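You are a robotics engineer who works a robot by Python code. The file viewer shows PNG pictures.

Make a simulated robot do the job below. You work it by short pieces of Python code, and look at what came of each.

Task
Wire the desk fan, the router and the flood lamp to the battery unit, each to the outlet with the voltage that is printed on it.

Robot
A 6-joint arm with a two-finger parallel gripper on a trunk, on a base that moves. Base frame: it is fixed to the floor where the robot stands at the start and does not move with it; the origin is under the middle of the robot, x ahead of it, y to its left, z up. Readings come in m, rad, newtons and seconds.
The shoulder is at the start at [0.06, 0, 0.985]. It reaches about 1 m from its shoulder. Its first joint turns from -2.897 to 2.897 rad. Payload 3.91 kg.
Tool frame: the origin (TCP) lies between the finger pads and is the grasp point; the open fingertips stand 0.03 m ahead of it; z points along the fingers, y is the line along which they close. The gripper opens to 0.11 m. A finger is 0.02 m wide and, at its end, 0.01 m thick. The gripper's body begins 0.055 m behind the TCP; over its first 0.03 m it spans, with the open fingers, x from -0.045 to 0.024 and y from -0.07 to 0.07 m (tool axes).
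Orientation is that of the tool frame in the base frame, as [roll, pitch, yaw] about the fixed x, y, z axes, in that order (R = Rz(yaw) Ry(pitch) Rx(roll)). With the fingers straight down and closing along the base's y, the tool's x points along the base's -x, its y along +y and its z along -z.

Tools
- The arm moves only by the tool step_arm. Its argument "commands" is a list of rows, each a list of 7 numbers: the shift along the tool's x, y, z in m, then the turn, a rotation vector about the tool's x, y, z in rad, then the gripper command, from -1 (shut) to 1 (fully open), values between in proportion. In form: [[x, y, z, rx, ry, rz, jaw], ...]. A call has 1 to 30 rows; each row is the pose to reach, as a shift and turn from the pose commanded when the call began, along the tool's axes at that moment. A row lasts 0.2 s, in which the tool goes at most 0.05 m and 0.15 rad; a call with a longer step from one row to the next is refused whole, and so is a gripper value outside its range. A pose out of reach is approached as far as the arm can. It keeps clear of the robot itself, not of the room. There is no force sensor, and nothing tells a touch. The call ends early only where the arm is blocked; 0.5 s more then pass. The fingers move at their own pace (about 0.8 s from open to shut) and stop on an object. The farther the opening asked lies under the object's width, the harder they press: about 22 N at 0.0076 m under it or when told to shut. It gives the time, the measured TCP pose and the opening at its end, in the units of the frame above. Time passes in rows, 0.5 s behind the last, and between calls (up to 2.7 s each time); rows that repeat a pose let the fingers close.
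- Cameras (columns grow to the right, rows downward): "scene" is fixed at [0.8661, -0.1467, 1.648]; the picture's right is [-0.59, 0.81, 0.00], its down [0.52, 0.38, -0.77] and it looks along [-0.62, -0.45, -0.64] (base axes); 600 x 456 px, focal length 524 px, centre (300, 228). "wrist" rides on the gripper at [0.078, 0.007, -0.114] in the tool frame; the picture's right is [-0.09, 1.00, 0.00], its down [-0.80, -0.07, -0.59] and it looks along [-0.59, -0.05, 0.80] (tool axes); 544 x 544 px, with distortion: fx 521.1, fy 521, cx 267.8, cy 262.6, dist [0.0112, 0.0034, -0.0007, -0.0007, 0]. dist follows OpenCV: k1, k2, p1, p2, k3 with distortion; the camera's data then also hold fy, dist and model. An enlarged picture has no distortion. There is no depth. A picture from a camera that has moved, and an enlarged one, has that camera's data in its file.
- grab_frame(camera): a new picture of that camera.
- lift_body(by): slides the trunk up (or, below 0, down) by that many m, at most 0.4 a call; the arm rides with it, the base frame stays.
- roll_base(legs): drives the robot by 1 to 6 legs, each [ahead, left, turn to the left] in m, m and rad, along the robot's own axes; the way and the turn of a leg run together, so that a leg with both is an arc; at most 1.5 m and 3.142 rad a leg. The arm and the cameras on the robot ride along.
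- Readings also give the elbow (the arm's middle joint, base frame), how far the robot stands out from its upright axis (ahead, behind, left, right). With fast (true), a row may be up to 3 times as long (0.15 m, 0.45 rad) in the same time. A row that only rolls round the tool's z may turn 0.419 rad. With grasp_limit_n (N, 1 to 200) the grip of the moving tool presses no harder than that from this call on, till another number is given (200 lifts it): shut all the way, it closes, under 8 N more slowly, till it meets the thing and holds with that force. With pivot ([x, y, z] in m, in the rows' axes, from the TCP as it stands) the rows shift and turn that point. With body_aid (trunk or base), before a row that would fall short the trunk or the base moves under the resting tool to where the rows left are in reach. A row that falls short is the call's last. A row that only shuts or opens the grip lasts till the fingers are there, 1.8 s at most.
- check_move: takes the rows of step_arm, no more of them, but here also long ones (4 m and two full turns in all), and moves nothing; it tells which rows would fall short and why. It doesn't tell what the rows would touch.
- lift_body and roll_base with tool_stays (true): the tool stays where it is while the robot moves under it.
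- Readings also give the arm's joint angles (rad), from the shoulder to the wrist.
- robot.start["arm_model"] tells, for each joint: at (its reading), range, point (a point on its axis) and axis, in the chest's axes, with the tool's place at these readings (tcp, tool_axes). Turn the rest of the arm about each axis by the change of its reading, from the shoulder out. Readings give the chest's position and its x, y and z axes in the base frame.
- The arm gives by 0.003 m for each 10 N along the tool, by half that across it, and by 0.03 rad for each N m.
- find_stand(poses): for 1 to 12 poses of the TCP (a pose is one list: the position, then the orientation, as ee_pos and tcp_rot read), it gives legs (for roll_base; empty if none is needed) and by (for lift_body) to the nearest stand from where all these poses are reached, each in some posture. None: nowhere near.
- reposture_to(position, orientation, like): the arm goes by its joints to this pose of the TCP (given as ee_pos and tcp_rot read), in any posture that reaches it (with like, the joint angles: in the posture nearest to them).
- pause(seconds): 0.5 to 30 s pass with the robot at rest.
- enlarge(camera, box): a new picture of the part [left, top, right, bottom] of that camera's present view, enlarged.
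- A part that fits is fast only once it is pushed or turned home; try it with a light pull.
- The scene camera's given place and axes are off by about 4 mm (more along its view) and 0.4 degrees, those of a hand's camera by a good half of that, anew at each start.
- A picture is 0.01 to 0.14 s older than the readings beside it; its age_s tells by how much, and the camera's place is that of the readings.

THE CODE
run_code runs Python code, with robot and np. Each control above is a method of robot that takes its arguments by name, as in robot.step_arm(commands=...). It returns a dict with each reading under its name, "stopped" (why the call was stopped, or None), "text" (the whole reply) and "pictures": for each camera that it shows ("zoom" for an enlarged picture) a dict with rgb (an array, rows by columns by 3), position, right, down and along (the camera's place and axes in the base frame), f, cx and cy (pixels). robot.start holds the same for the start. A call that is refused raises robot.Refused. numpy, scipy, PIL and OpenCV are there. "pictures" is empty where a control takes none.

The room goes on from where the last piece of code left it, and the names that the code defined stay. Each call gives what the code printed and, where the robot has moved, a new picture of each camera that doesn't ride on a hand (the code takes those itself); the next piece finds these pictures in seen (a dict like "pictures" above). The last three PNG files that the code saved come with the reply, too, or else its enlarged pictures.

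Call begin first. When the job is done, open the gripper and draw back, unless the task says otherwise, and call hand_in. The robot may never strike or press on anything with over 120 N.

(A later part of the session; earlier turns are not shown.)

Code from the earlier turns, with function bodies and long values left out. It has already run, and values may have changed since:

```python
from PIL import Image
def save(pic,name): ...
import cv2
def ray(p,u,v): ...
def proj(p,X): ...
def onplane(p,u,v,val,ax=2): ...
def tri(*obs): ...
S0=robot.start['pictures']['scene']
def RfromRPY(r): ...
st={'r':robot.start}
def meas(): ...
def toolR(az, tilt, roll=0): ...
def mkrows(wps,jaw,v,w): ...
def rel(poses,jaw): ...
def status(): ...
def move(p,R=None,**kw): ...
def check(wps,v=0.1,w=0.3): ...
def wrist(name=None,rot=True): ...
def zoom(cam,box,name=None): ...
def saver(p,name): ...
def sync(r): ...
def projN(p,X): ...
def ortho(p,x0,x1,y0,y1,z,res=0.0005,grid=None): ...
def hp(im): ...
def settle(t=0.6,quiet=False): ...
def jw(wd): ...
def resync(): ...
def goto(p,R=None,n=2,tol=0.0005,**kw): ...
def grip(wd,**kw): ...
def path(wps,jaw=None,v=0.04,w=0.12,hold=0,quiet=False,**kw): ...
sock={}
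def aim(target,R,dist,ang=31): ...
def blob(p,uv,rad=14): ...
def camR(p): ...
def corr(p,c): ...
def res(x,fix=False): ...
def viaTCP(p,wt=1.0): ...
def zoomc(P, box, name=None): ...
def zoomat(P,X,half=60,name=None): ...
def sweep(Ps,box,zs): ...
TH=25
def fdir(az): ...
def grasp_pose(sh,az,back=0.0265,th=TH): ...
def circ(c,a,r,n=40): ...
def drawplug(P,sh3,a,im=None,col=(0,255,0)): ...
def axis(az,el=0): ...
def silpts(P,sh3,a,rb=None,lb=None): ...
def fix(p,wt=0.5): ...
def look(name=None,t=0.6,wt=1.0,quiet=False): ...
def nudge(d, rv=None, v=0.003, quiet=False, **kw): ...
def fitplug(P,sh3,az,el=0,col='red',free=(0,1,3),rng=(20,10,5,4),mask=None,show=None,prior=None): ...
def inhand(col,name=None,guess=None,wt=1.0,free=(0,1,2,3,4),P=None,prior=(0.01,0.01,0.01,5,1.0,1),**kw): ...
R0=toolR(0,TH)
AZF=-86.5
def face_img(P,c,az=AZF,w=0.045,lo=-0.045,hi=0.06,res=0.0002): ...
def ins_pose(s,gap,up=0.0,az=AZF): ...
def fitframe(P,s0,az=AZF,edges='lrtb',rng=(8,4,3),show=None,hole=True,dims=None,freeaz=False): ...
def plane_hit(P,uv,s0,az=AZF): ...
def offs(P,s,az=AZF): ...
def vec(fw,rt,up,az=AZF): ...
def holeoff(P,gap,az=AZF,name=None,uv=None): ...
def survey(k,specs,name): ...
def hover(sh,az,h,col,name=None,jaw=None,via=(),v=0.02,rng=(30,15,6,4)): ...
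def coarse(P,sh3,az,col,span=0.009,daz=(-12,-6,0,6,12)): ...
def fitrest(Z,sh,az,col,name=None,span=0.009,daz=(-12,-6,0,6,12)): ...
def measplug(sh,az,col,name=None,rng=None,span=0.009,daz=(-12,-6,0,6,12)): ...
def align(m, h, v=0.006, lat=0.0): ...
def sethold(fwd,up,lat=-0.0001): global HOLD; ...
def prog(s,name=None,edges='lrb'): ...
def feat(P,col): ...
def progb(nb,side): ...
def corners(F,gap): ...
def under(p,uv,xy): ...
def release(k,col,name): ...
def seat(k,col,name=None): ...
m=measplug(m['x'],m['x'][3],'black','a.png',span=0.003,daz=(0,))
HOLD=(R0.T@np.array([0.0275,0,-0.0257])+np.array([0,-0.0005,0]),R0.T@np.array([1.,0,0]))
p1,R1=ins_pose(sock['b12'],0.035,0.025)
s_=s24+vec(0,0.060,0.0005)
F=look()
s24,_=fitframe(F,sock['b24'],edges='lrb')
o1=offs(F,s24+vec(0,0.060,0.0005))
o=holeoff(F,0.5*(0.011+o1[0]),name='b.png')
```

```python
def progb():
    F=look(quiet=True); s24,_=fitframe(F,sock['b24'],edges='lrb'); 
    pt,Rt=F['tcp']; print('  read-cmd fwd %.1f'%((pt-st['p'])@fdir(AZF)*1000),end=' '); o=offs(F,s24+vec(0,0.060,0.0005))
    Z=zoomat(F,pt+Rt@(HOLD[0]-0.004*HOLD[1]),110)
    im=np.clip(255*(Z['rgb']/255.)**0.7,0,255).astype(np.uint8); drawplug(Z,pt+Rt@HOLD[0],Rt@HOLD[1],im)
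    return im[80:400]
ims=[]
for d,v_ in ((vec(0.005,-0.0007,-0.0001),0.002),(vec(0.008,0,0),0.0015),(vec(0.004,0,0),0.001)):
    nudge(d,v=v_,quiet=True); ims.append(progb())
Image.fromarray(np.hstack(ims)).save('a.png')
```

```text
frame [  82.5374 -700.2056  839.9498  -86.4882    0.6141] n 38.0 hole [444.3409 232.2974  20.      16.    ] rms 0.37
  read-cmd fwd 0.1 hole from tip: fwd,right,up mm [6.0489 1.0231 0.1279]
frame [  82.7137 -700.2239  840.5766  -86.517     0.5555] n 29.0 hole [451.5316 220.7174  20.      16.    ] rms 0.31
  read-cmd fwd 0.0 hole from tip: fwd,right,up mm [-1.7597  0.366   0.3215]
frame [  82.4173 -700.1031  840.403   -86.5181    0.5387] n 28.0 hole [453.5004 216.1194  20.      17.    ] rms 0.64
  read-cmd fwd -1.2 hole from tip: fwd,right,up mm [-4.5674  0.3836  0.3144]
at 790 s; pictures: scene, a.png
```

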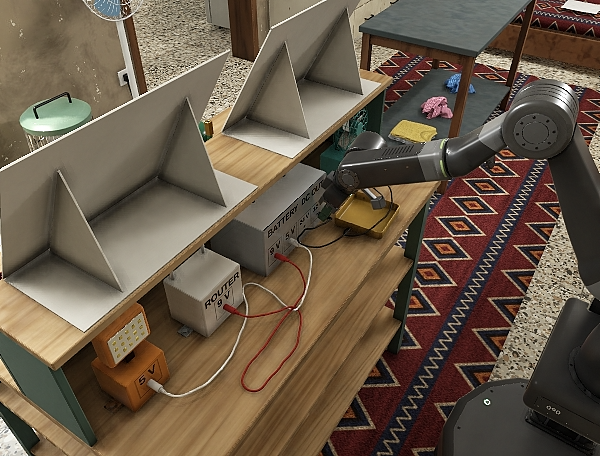

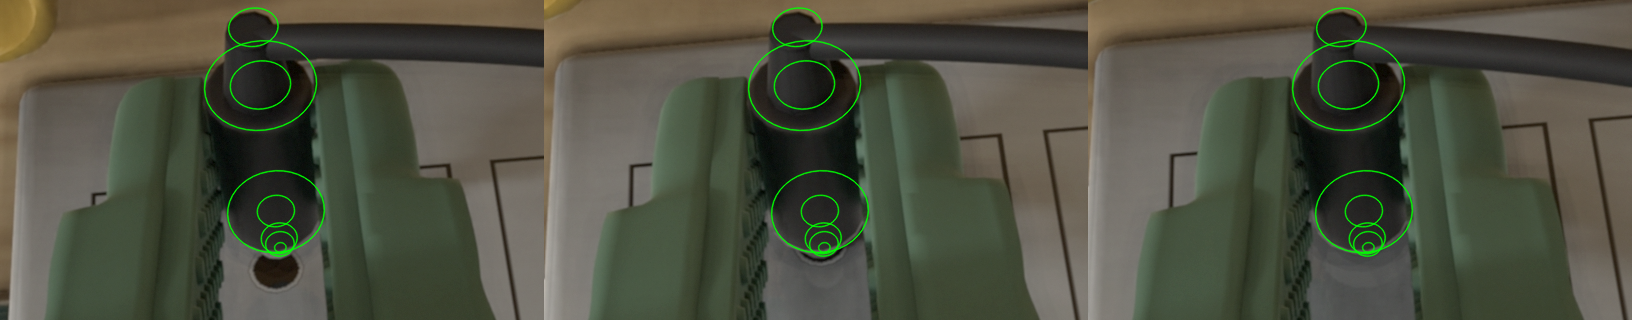

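```python
ims=[]
for d in (0.0025,0.0025,0.0025,0.002):
    nudge(vec(d,0,0),v=0.001,quiet=True); ims.append(progb())
Image.fromarray(np.hstack(ims[1:])).save('a.png')
```

```text
frame [  83.3522 -699.7529  840.8301  -86.4657    0.6224] n 31.0 hole [454.4592 213.871   20.      16.    ] rms 0.76
  read-cmd fwd -2.5 hole from tip: fwd,right,up mm [-5.9042  0.3819  0.3069]
frame [  83.531  -699.3119  839.264   -86.5695    0.6059] n 31.0 hole [456.5706 208.66    20.      16.    ] rms 0.84
  read-cmd fwd -2.6 hole from tip: fwd,right,up mm [-8.8438  0.3718  0.3084]
frame [  81.8546 -700.7851  840.4592  -86.8319    0.6343] n 28.0 hole [457.4613 206.6443  20.      16.    ] rms 0.81
  read-cmd fwd -2.5 hole from tip: fwd,right,up mm [-9.9873  0.3953  0.3357]
frame [  81.915  -700.3402  840.6733  -87.0679    0.5015] n 27.0 hole [457.4516 206.463   20.      16.    ] rms 0.73
  read-cmd fwd -4.3 hole from tip: fwd,right,up mm [-10.4887   0.5069   0.6488]
at 795 s; pictures: scene, a.png
```

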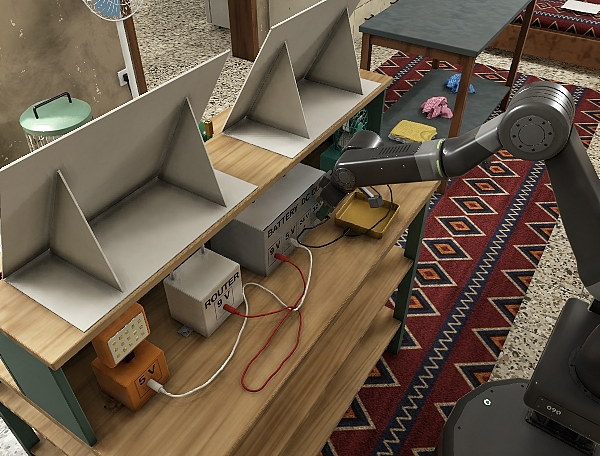

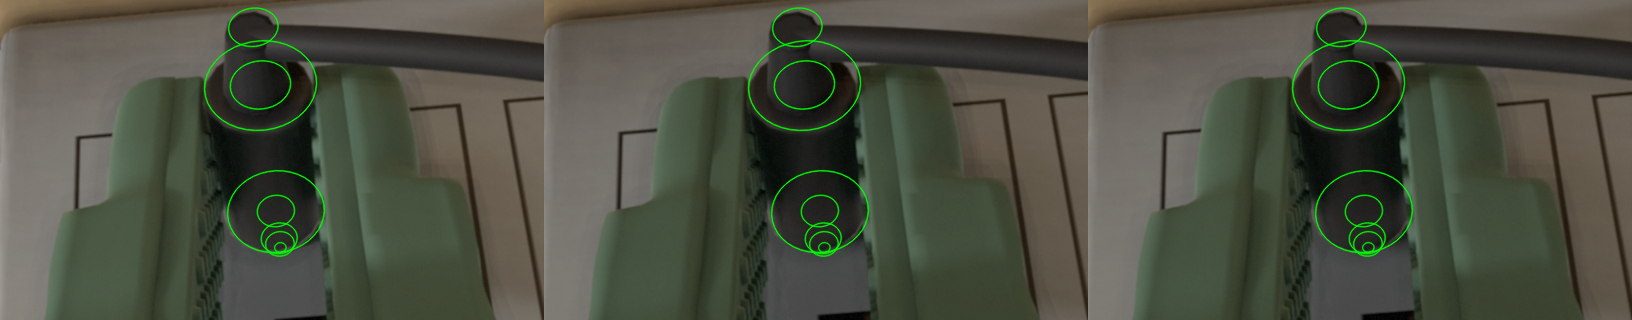

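```python
nudge(vec(0.001,0,0),v=0.001,quiet=True); progb()
nudge(vec(-0.0052,0,0),v=0.002,quiet=True)
nudge(vec(-0.0015,0,0),v=0.001,quiet=True); progb()
nudge(vec(0.003,0,0),v=0.001,quiet=True); progb()
nudge(vec(-0.0012,0,0),v=0.001,quiet=True)
grip(0.024)
nudge(vec(-0.002,0,0.022),v=0.005,quiet=True)
nudge(vec(-0.04,0,0.018),v=0.012,quiet=True)
grip(0.09)
seat('b12','black','b.png');
```

```text
frame [  81.9914 -700.8369  840.6807  -86.6285    0.573 ] n 26.0 hole [457.4364 206.4247  20.      16.    ] rms 0.64
  read-cmd fwd -5.2 hole from tip: fwd,right,up mm [-10.0821   0.3907   0.5563]
frame [  82.0146 -700.7674  840.5677  -86.6095    0.5704] n 30.0 hole [457.538  206.7584  21.      17.    ] rms 0.82
  read-cmd fwd 1.1 hole from tip: fwd,right,up mm [-10.0706   0.409    0.412 ]
frame [  81.9996 -700.6855  840.5766  -86.5794    0.5739] n 27.0 hole [457.4393 206.6697  20.      17.    ] rms 0.66
  read-cmd fwd -1.8 hole from tip: fwd,right,up mm [-10.1518   0.4219   0.4543]
t 801.0 pos [ 0.0228 -0.6819  0.8641] err [ 1.3101  0.0106 -1.4324] rot err [-0.275   0.1183 -0.2283] grip 0.024 q [1.429, 0.838, 0.0, 1.159, -0.061, 0.707, 0.122] stop None
t 804.3 pos [ 0.02   -0.6393  0.9044] err [ 1.0741  0.6889 -1.1324] rot err [-0.1036  0.1285 -0.0562] grip 0.0904 q [1.426, 0.703, 0.0, 1.276, -0.061, 0.726, 0.126] stop None
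frame [  22.3875 -703.3309  840.735   -86.5304    0.604 ] n 40.0 hole None rms 0.27
frame [  22.3941 -703.334   840.7452  -86.5935    0.5934] n 54.0 hole None rms 0.25
fit [  0.023   -0.7036   0.8407 -85.5504   0.       0.0065] rms 2.04 | shoulder from TCP fwd,toolY,up mm [ 64.3217  -0.5317 -63.6548] daz 1.35
b12 shoulder gap mm -0.3506168368906479
at 805 s; pictures: scene, b.png
```

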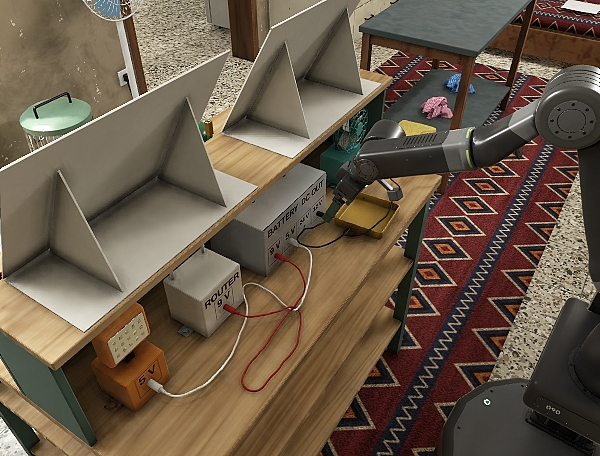

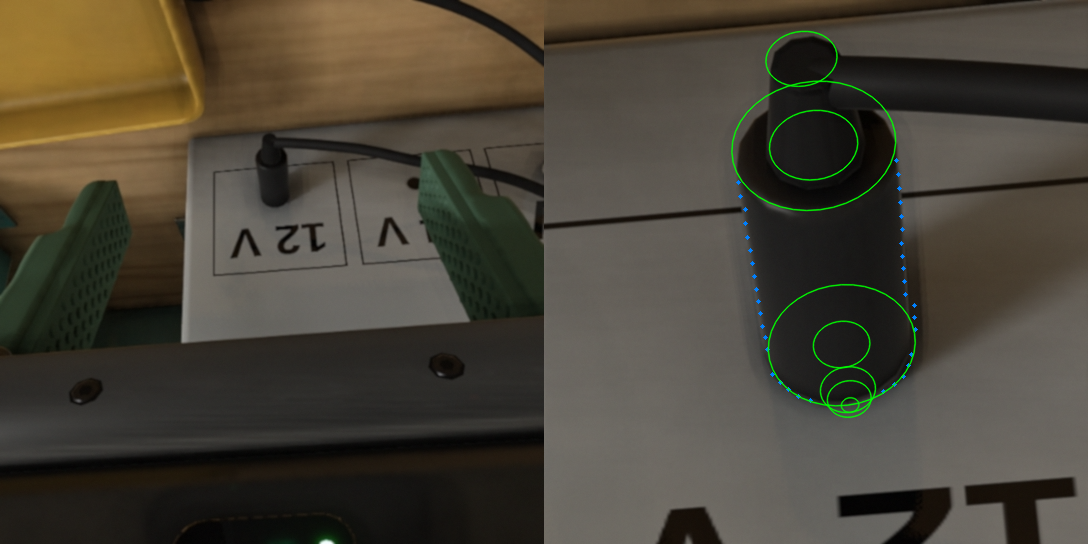

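```python
nudge(vec(-0.03,0,0.03),v=0.015,quiet=True,jaw=1.0)
tiles=[]
Rv=toolR(AZF,15)
for k,col in (('fan','black'),('b12','black'),('b5','white'),('b9','red'),('rout','red'),('lamp','white')):
    p_=sock[k]+vec(-0.085,0,0.09)
    path([(p_,Rv)],v=0.03,quiet=True)
    G,im=seat(k,col)
    Zk=zoomat(G,sock[k]+[0,0,0.008],80); tiles.append(cv2.resize(np.clip(255*(Zk['rgb'][::-1,::-1]/255.)**0.8,0,255).astype(np.uint8),(420,420)))
Image.fromarray(np.vstack([np.hstack(tiles[:3]),np.hstack(tiles[3:])])).save('a.png')
```

```text
frame [-208.1581 -715.6788  841.81    -86.5866    0.5854] n 36.0 hole None rms 0.08
frame [-208.1474 -715.8076  841.6134  -86.6113    0.572 ] n 50.0 hole None rms 0.1
fit [ -0.2077  -0.716    0.8416 -85.3726   0.       0.0065] rms 1.98 | shoulder from TCP fwd,toolY,up mm [ 84.4241  -1.4267 -88.3866] daz 1.2
fan shoulder gap mm -0.1672394342282745
frame [  21.9643 -703.3475  840.9259  -86.5672    0.6869] n 37.0 hole None rms 0.09
frame [  21.9661 -703.5516  840.5927  -86.5789    0.6879] n 51.0 hole None rms 0.12
fit [  0.0222  -0.7033   0.8406 -86.747    0.       0.0065] rms 1.7 | shoulder from TCP fwd,toolY,up mm [ 84.0649  -1.2564 -88.4073] daz 0.21
b12 shoulder gap mm 0.25532339816557104
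frame [ 142.928  -696.3485  840.9784  -86.6505    0.6362] n 35.0 hole None rms 0.11
frame [ 142.9301 -696.6138  840.5463  -86.6376    0.6434] n 49.0 hole None rms 0.17
fit [  0.1432  -0.6962   0.8405 -88.0863   0.       0.0065] rms 1.48 | shoulder from TCP fwd,toolY,up mm [ 83.6605  -0.7696 -88.0537] daz -1.13
b5 shoulder gap mm 0.44079893932361375
frame [ 201.4142 -695.9465  840.2999  -86.4904    0.5283] n 38.0 hole None rms 0.09
frame [ 201.4139 -695.8851  840.4048  -86.4165    0.5289] n 52.0 hole None rms 0.1
fit [  0.2014  -0.6958   0.8404 -86.359    0.       0.0065] rms 0.46 | shoulder from TCP fwd,toolY,up mm [ 85.2325  -2.9669 -87.8952] daz 0.6
b9 shoulder gap mm 0.0441657372013403
frame [ 380.5931 -683.6074  840.9921  -86.4401    0.6808] n 38.0 hole None rms 0.11
frame [ 380.5997 -683.7534  840.779   -86.4814    0.692 ] n 52.0 hole None rms 0.12
fit [  0.3808  -0.6836   0.8408 -86.014    0.       0.0065] rms 0.75 | shoulder from TCP fwd,toolY,up mm [ 84.2585  -1.6593 -89.621 ] daz 1.39
rout shoulder gap mm 0.14133285494061965
NOT MOVED: would fall short: row 6, 7, 8 (row 6: joint 3 at its end (1 is at the shoulder); short by 0.018 m and 0.0 rad; no clear posture reaches the last pose from here; it does with the base 0.071 m ahead and -0.071 to the left; it does with the tool turned by [-0.349, -0.384, 0.105] rad about the base axes; with body_aid the robot looks for a place from which the rows are in reach)
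Traceback (most recent call last):
  File "code134", line 7, in <module>
    path([(p_,Rv)],v=0.03,quiet=True)
    ~~~~^^^^^^^^^^^^^^^^^^^^^^^^^^^^^
  File "code28", line 7, in path
    print('NOT MOVED:',c['text']); raise RuntimeError('unreachable')
                                   ^^^^^^^^^^^^^^^^^^^^^^^^^^^^^^^^^
RuntimeError: unreachable
at 819 s; pictures: scene, 1270_zoom.png, 1275_zoom.png, 1276_zoom.png
```

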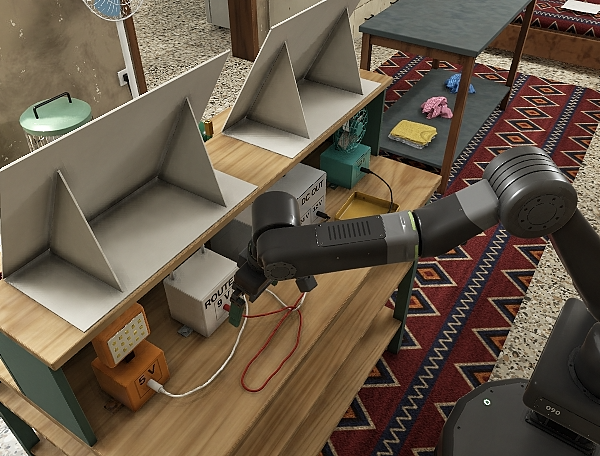

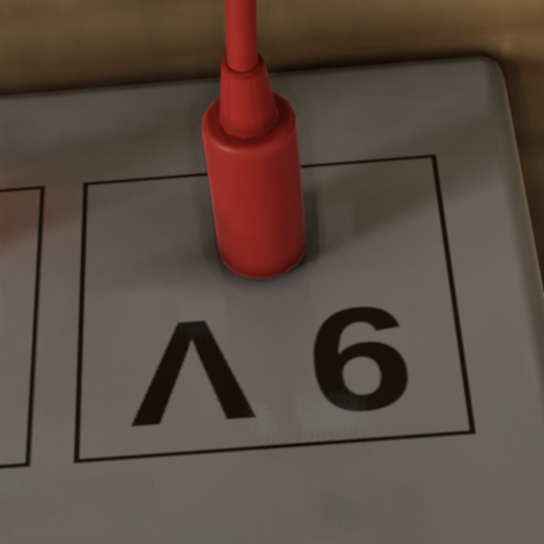

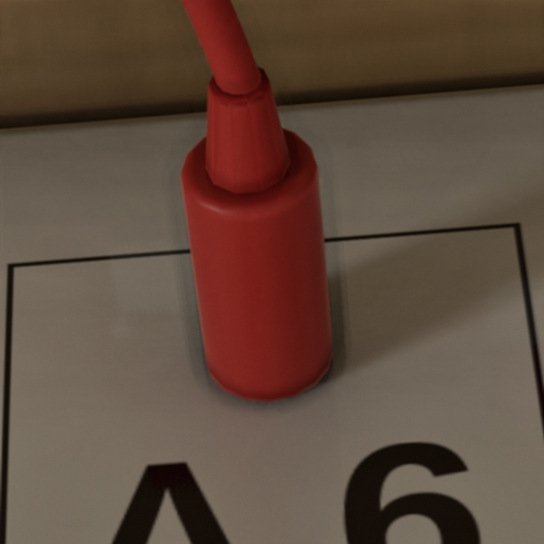

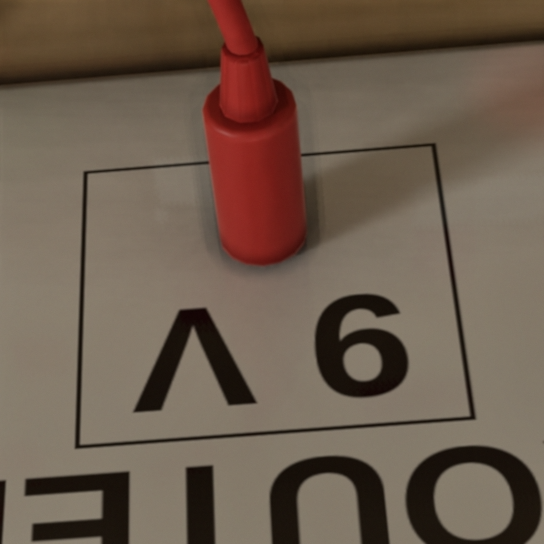

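```python
nudge(vec(-0.03,0,0.02),v=0.02,quiet=True)
path([([0.2,-0.56,0.95],toolR(-60,15)),([0.085,-0.595,0.915],toolR(-42,15))],v=0.03)
G=look('a.png')
for k,col in (('b5','white'),('b9','red')):
    ZG=zoomat(G,sock[k]+vec(-0.012,0,0),45)
    sg,_=fitframe(G,sock[k],hole=False,edges='lrb',rng=(5,3)); sg,_=fitframe(G,sg,hole=False,rng=(3,3))
    x,im=fitplug(ZG,sg,AZF,free=(0,1,3,4),col=col,rng=(12,6,4))
    print(k,'gap',(sg-x[:3])@fdir(AZF)*1000)
    if k=='b5': t0=np.clip(255*(ZG['rgb']/255.)**0.8,0,255).astype(np.uint8)
    else: t1=np.clip(255*(ZG['rgb']/255.)**0.8,0,255).astype(np.uint8)
Image.fromarray(np.hstack([t0,t1])).save('b.png')
zoom('scene',[120,350,190,420],'c.png');
```

```text
t 822.1 pos [ 0.0852 -0.5979  0.9146] err [ 0.2 -2.9 -0.4] rot err [ 0.0139  0.0491 -0.0951] grip 0.1098 q [1.375, 0.695, 0.0, 1.171, 0.176, 1.068, -0.707] stop None
t 822.7 pos [ 0.0853 -0.5979  0.9146] err [ 0.3 -2.9 -0.4] rot err [ 0.0036  0.1356 -0.1126] grip 0.1098 q [1.374, 0.695, 0.0, 1.173, 0.176, 1.068, -0.705] stop None
frame [ 141.1382 -699.015   841.1573  -86.5955    0.6235] n 29.0 hole None rms 0.44
frame [ 142.0709 -700.2636  839.8031  -86.1823    0.39  ] n 36.0 hole None rms 0.39
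fit [  0.1424  -0.7004   0.8398 -83.096   -4.5845   0.0065] rms 1.32 | shoulder from TCP fwd,toolY,up mm [111.3121 -37.6382 -74.7969] daz -40.65
b5 gap -0.16203802545720655
frame [ 213.3331 -705.897   830.3664  -86.2547   -4.4755] n 21.0 hole None rms 0.7
frame [ 215.4787 -707.9512  828.0744  -85.1397   -3.634 ] n 22.0 hole None rms 0.75
fit [  0.216   -0.7067   0.8281 -49.654  -28.4229   0.0065] rms 1.98 | shoulder from TCP fwd,toolY,up mm [169.8704   7.0119 -86.5256] daz -7.21
b9 gap 1.1806399396757423
at 823 s; pictures: scene, a.png, b.png, c.png
```

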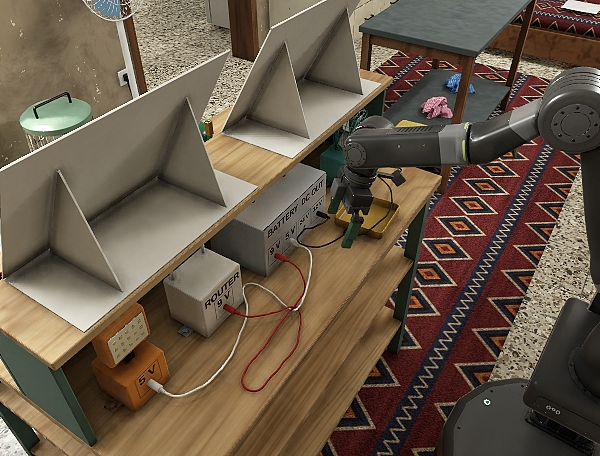

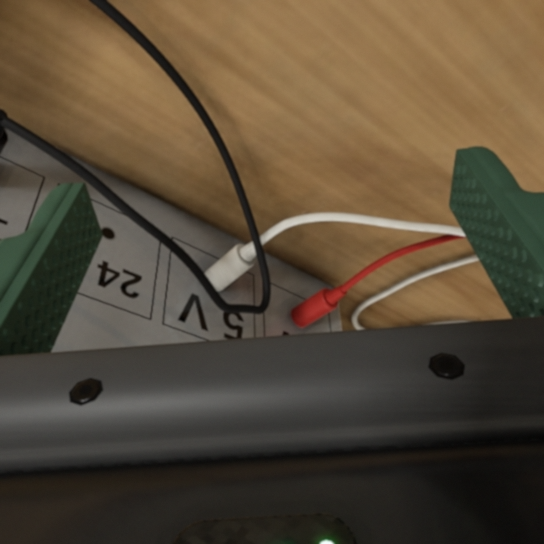

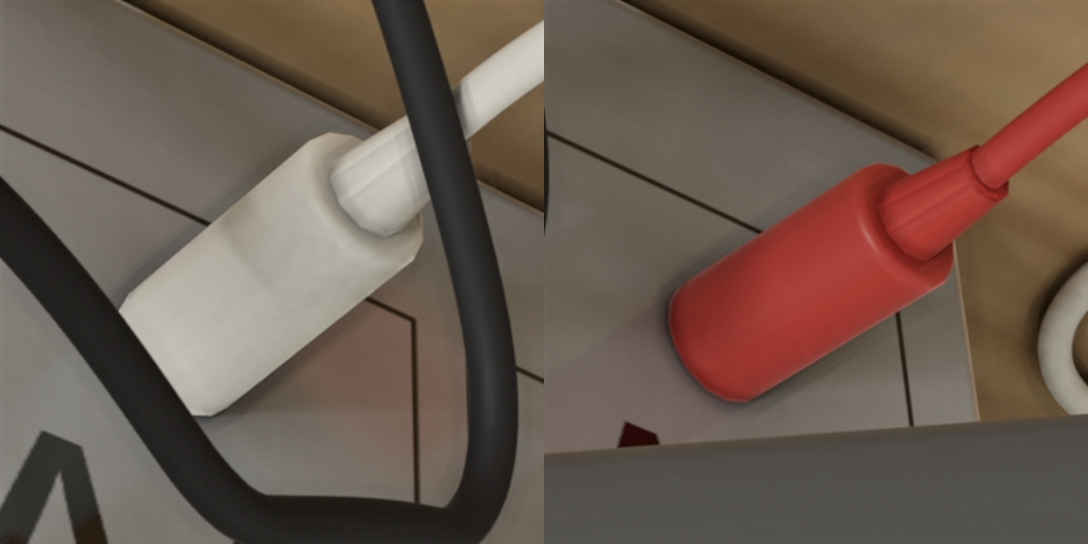

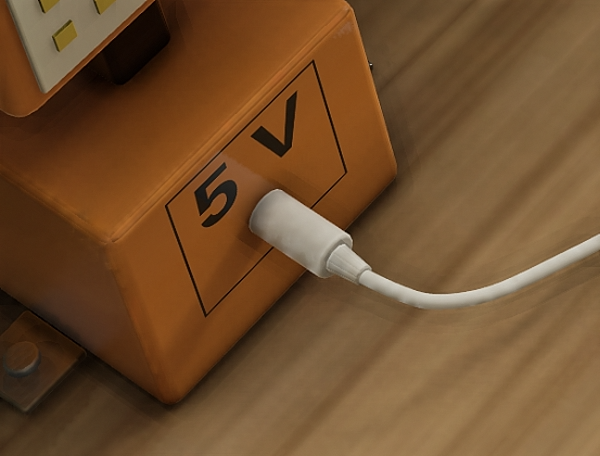

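```python
sg,_=fitframe(G,sock['b24'],rng=(5,3,3))
ov=[]
for k,n_ in (('b5',1),('b9',2)):
    ZG=zoomat(G,sock[k]+vec(-0.012,0,0),45); ov.append(drawplug(ZG,sg+vec(0,-0.06*n_,-0.0006*n_),fdir(AZF)))
Image.fromarray(np.hstack(ov)).save('a.png')
path([([0.1,-0.52,0.98],toolR(-60,10)),([0.2,-0.38,1.15],toolR(AZF,10)),([0.3,-0.2,1.18],toolR(AZF,0))],jaw=1.0,v=0.03)
settle(10)
z1=zoom('scene',[245,140,425,280]); z2=zoom('scene',[100,230,340,420])
Image.fromarray(np.hstack([z1['rgb'],z2['rgb']])).save('b.png')
Sn=robot.grab_frame(camera='scene')['pictures']['scene']
Image.fromarray(np.clip(np.abs(Sn['rgb'].astype(int)-S0['rgb'].astype(int))*2,0,255).astype(np.uint8)).save('c.png')
```

```text
frame [  82.1072 -703.9694  840.2671  -86.5018    0.471 ] n 33.0 hole None rms 0.72
t 827.7 pos [ 0.3022 -0.2015  1.1763] err [ 2.2 -1.5 -3.7] rot err [-0.2953  0.1302  0.2355] grip 0.1098 q [0.419, 0.115, 0.0, 1.227, -0.007, 1.799, 1.089] stop None
t 837.7 pos [ 0.3021 -0.2015  1.1763] err [ 2.1 -1.5 -3.7] rot err [-0.2953  0.1302  0.2355] grip 0.1098 q [0.419, 0.115, 0.0, 1.229, -0.007, 1.799, 1.089] stop None
at 838 s; pictures: scene, a.png, b.png, c.png
```

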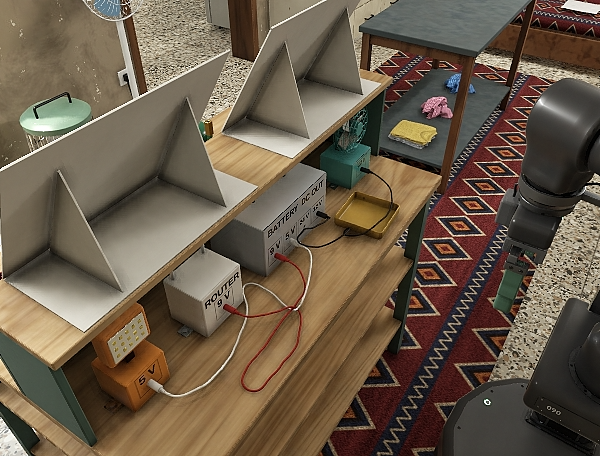

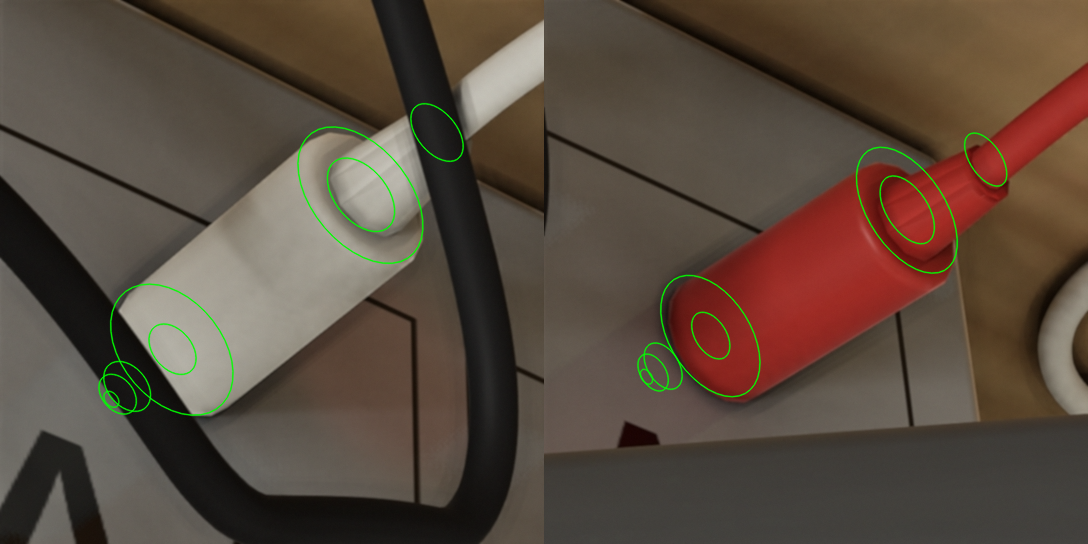

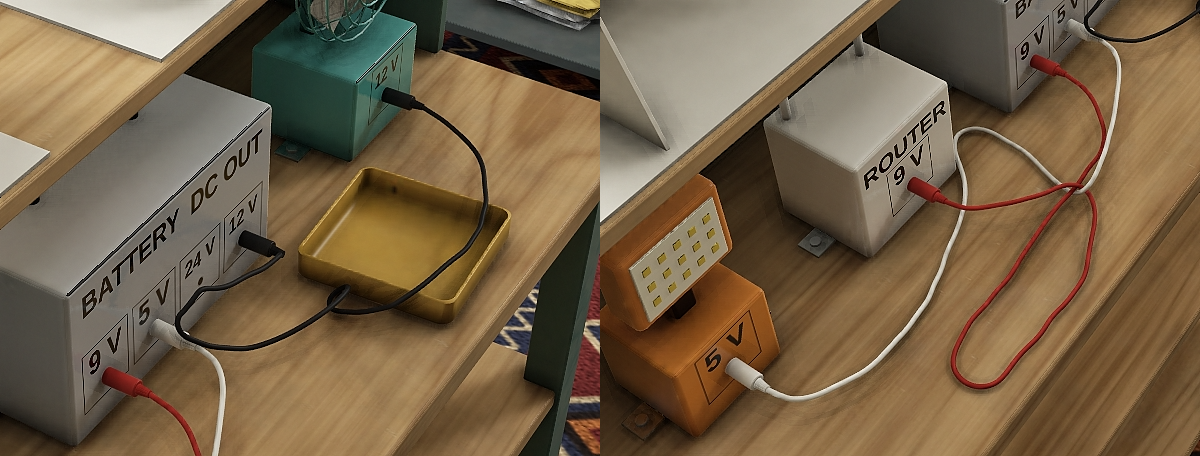

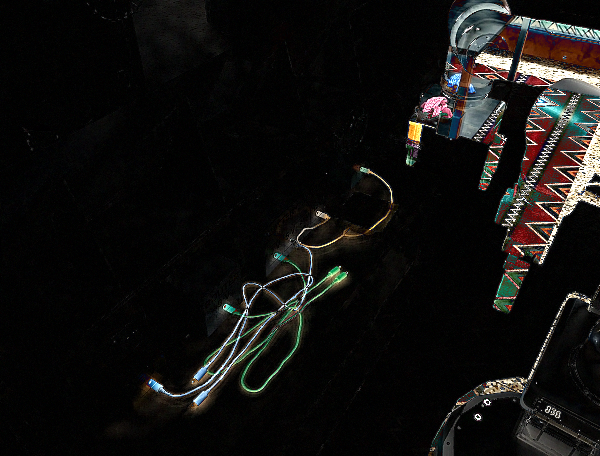

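Request:
hand_in()

```text
Handed in.
```

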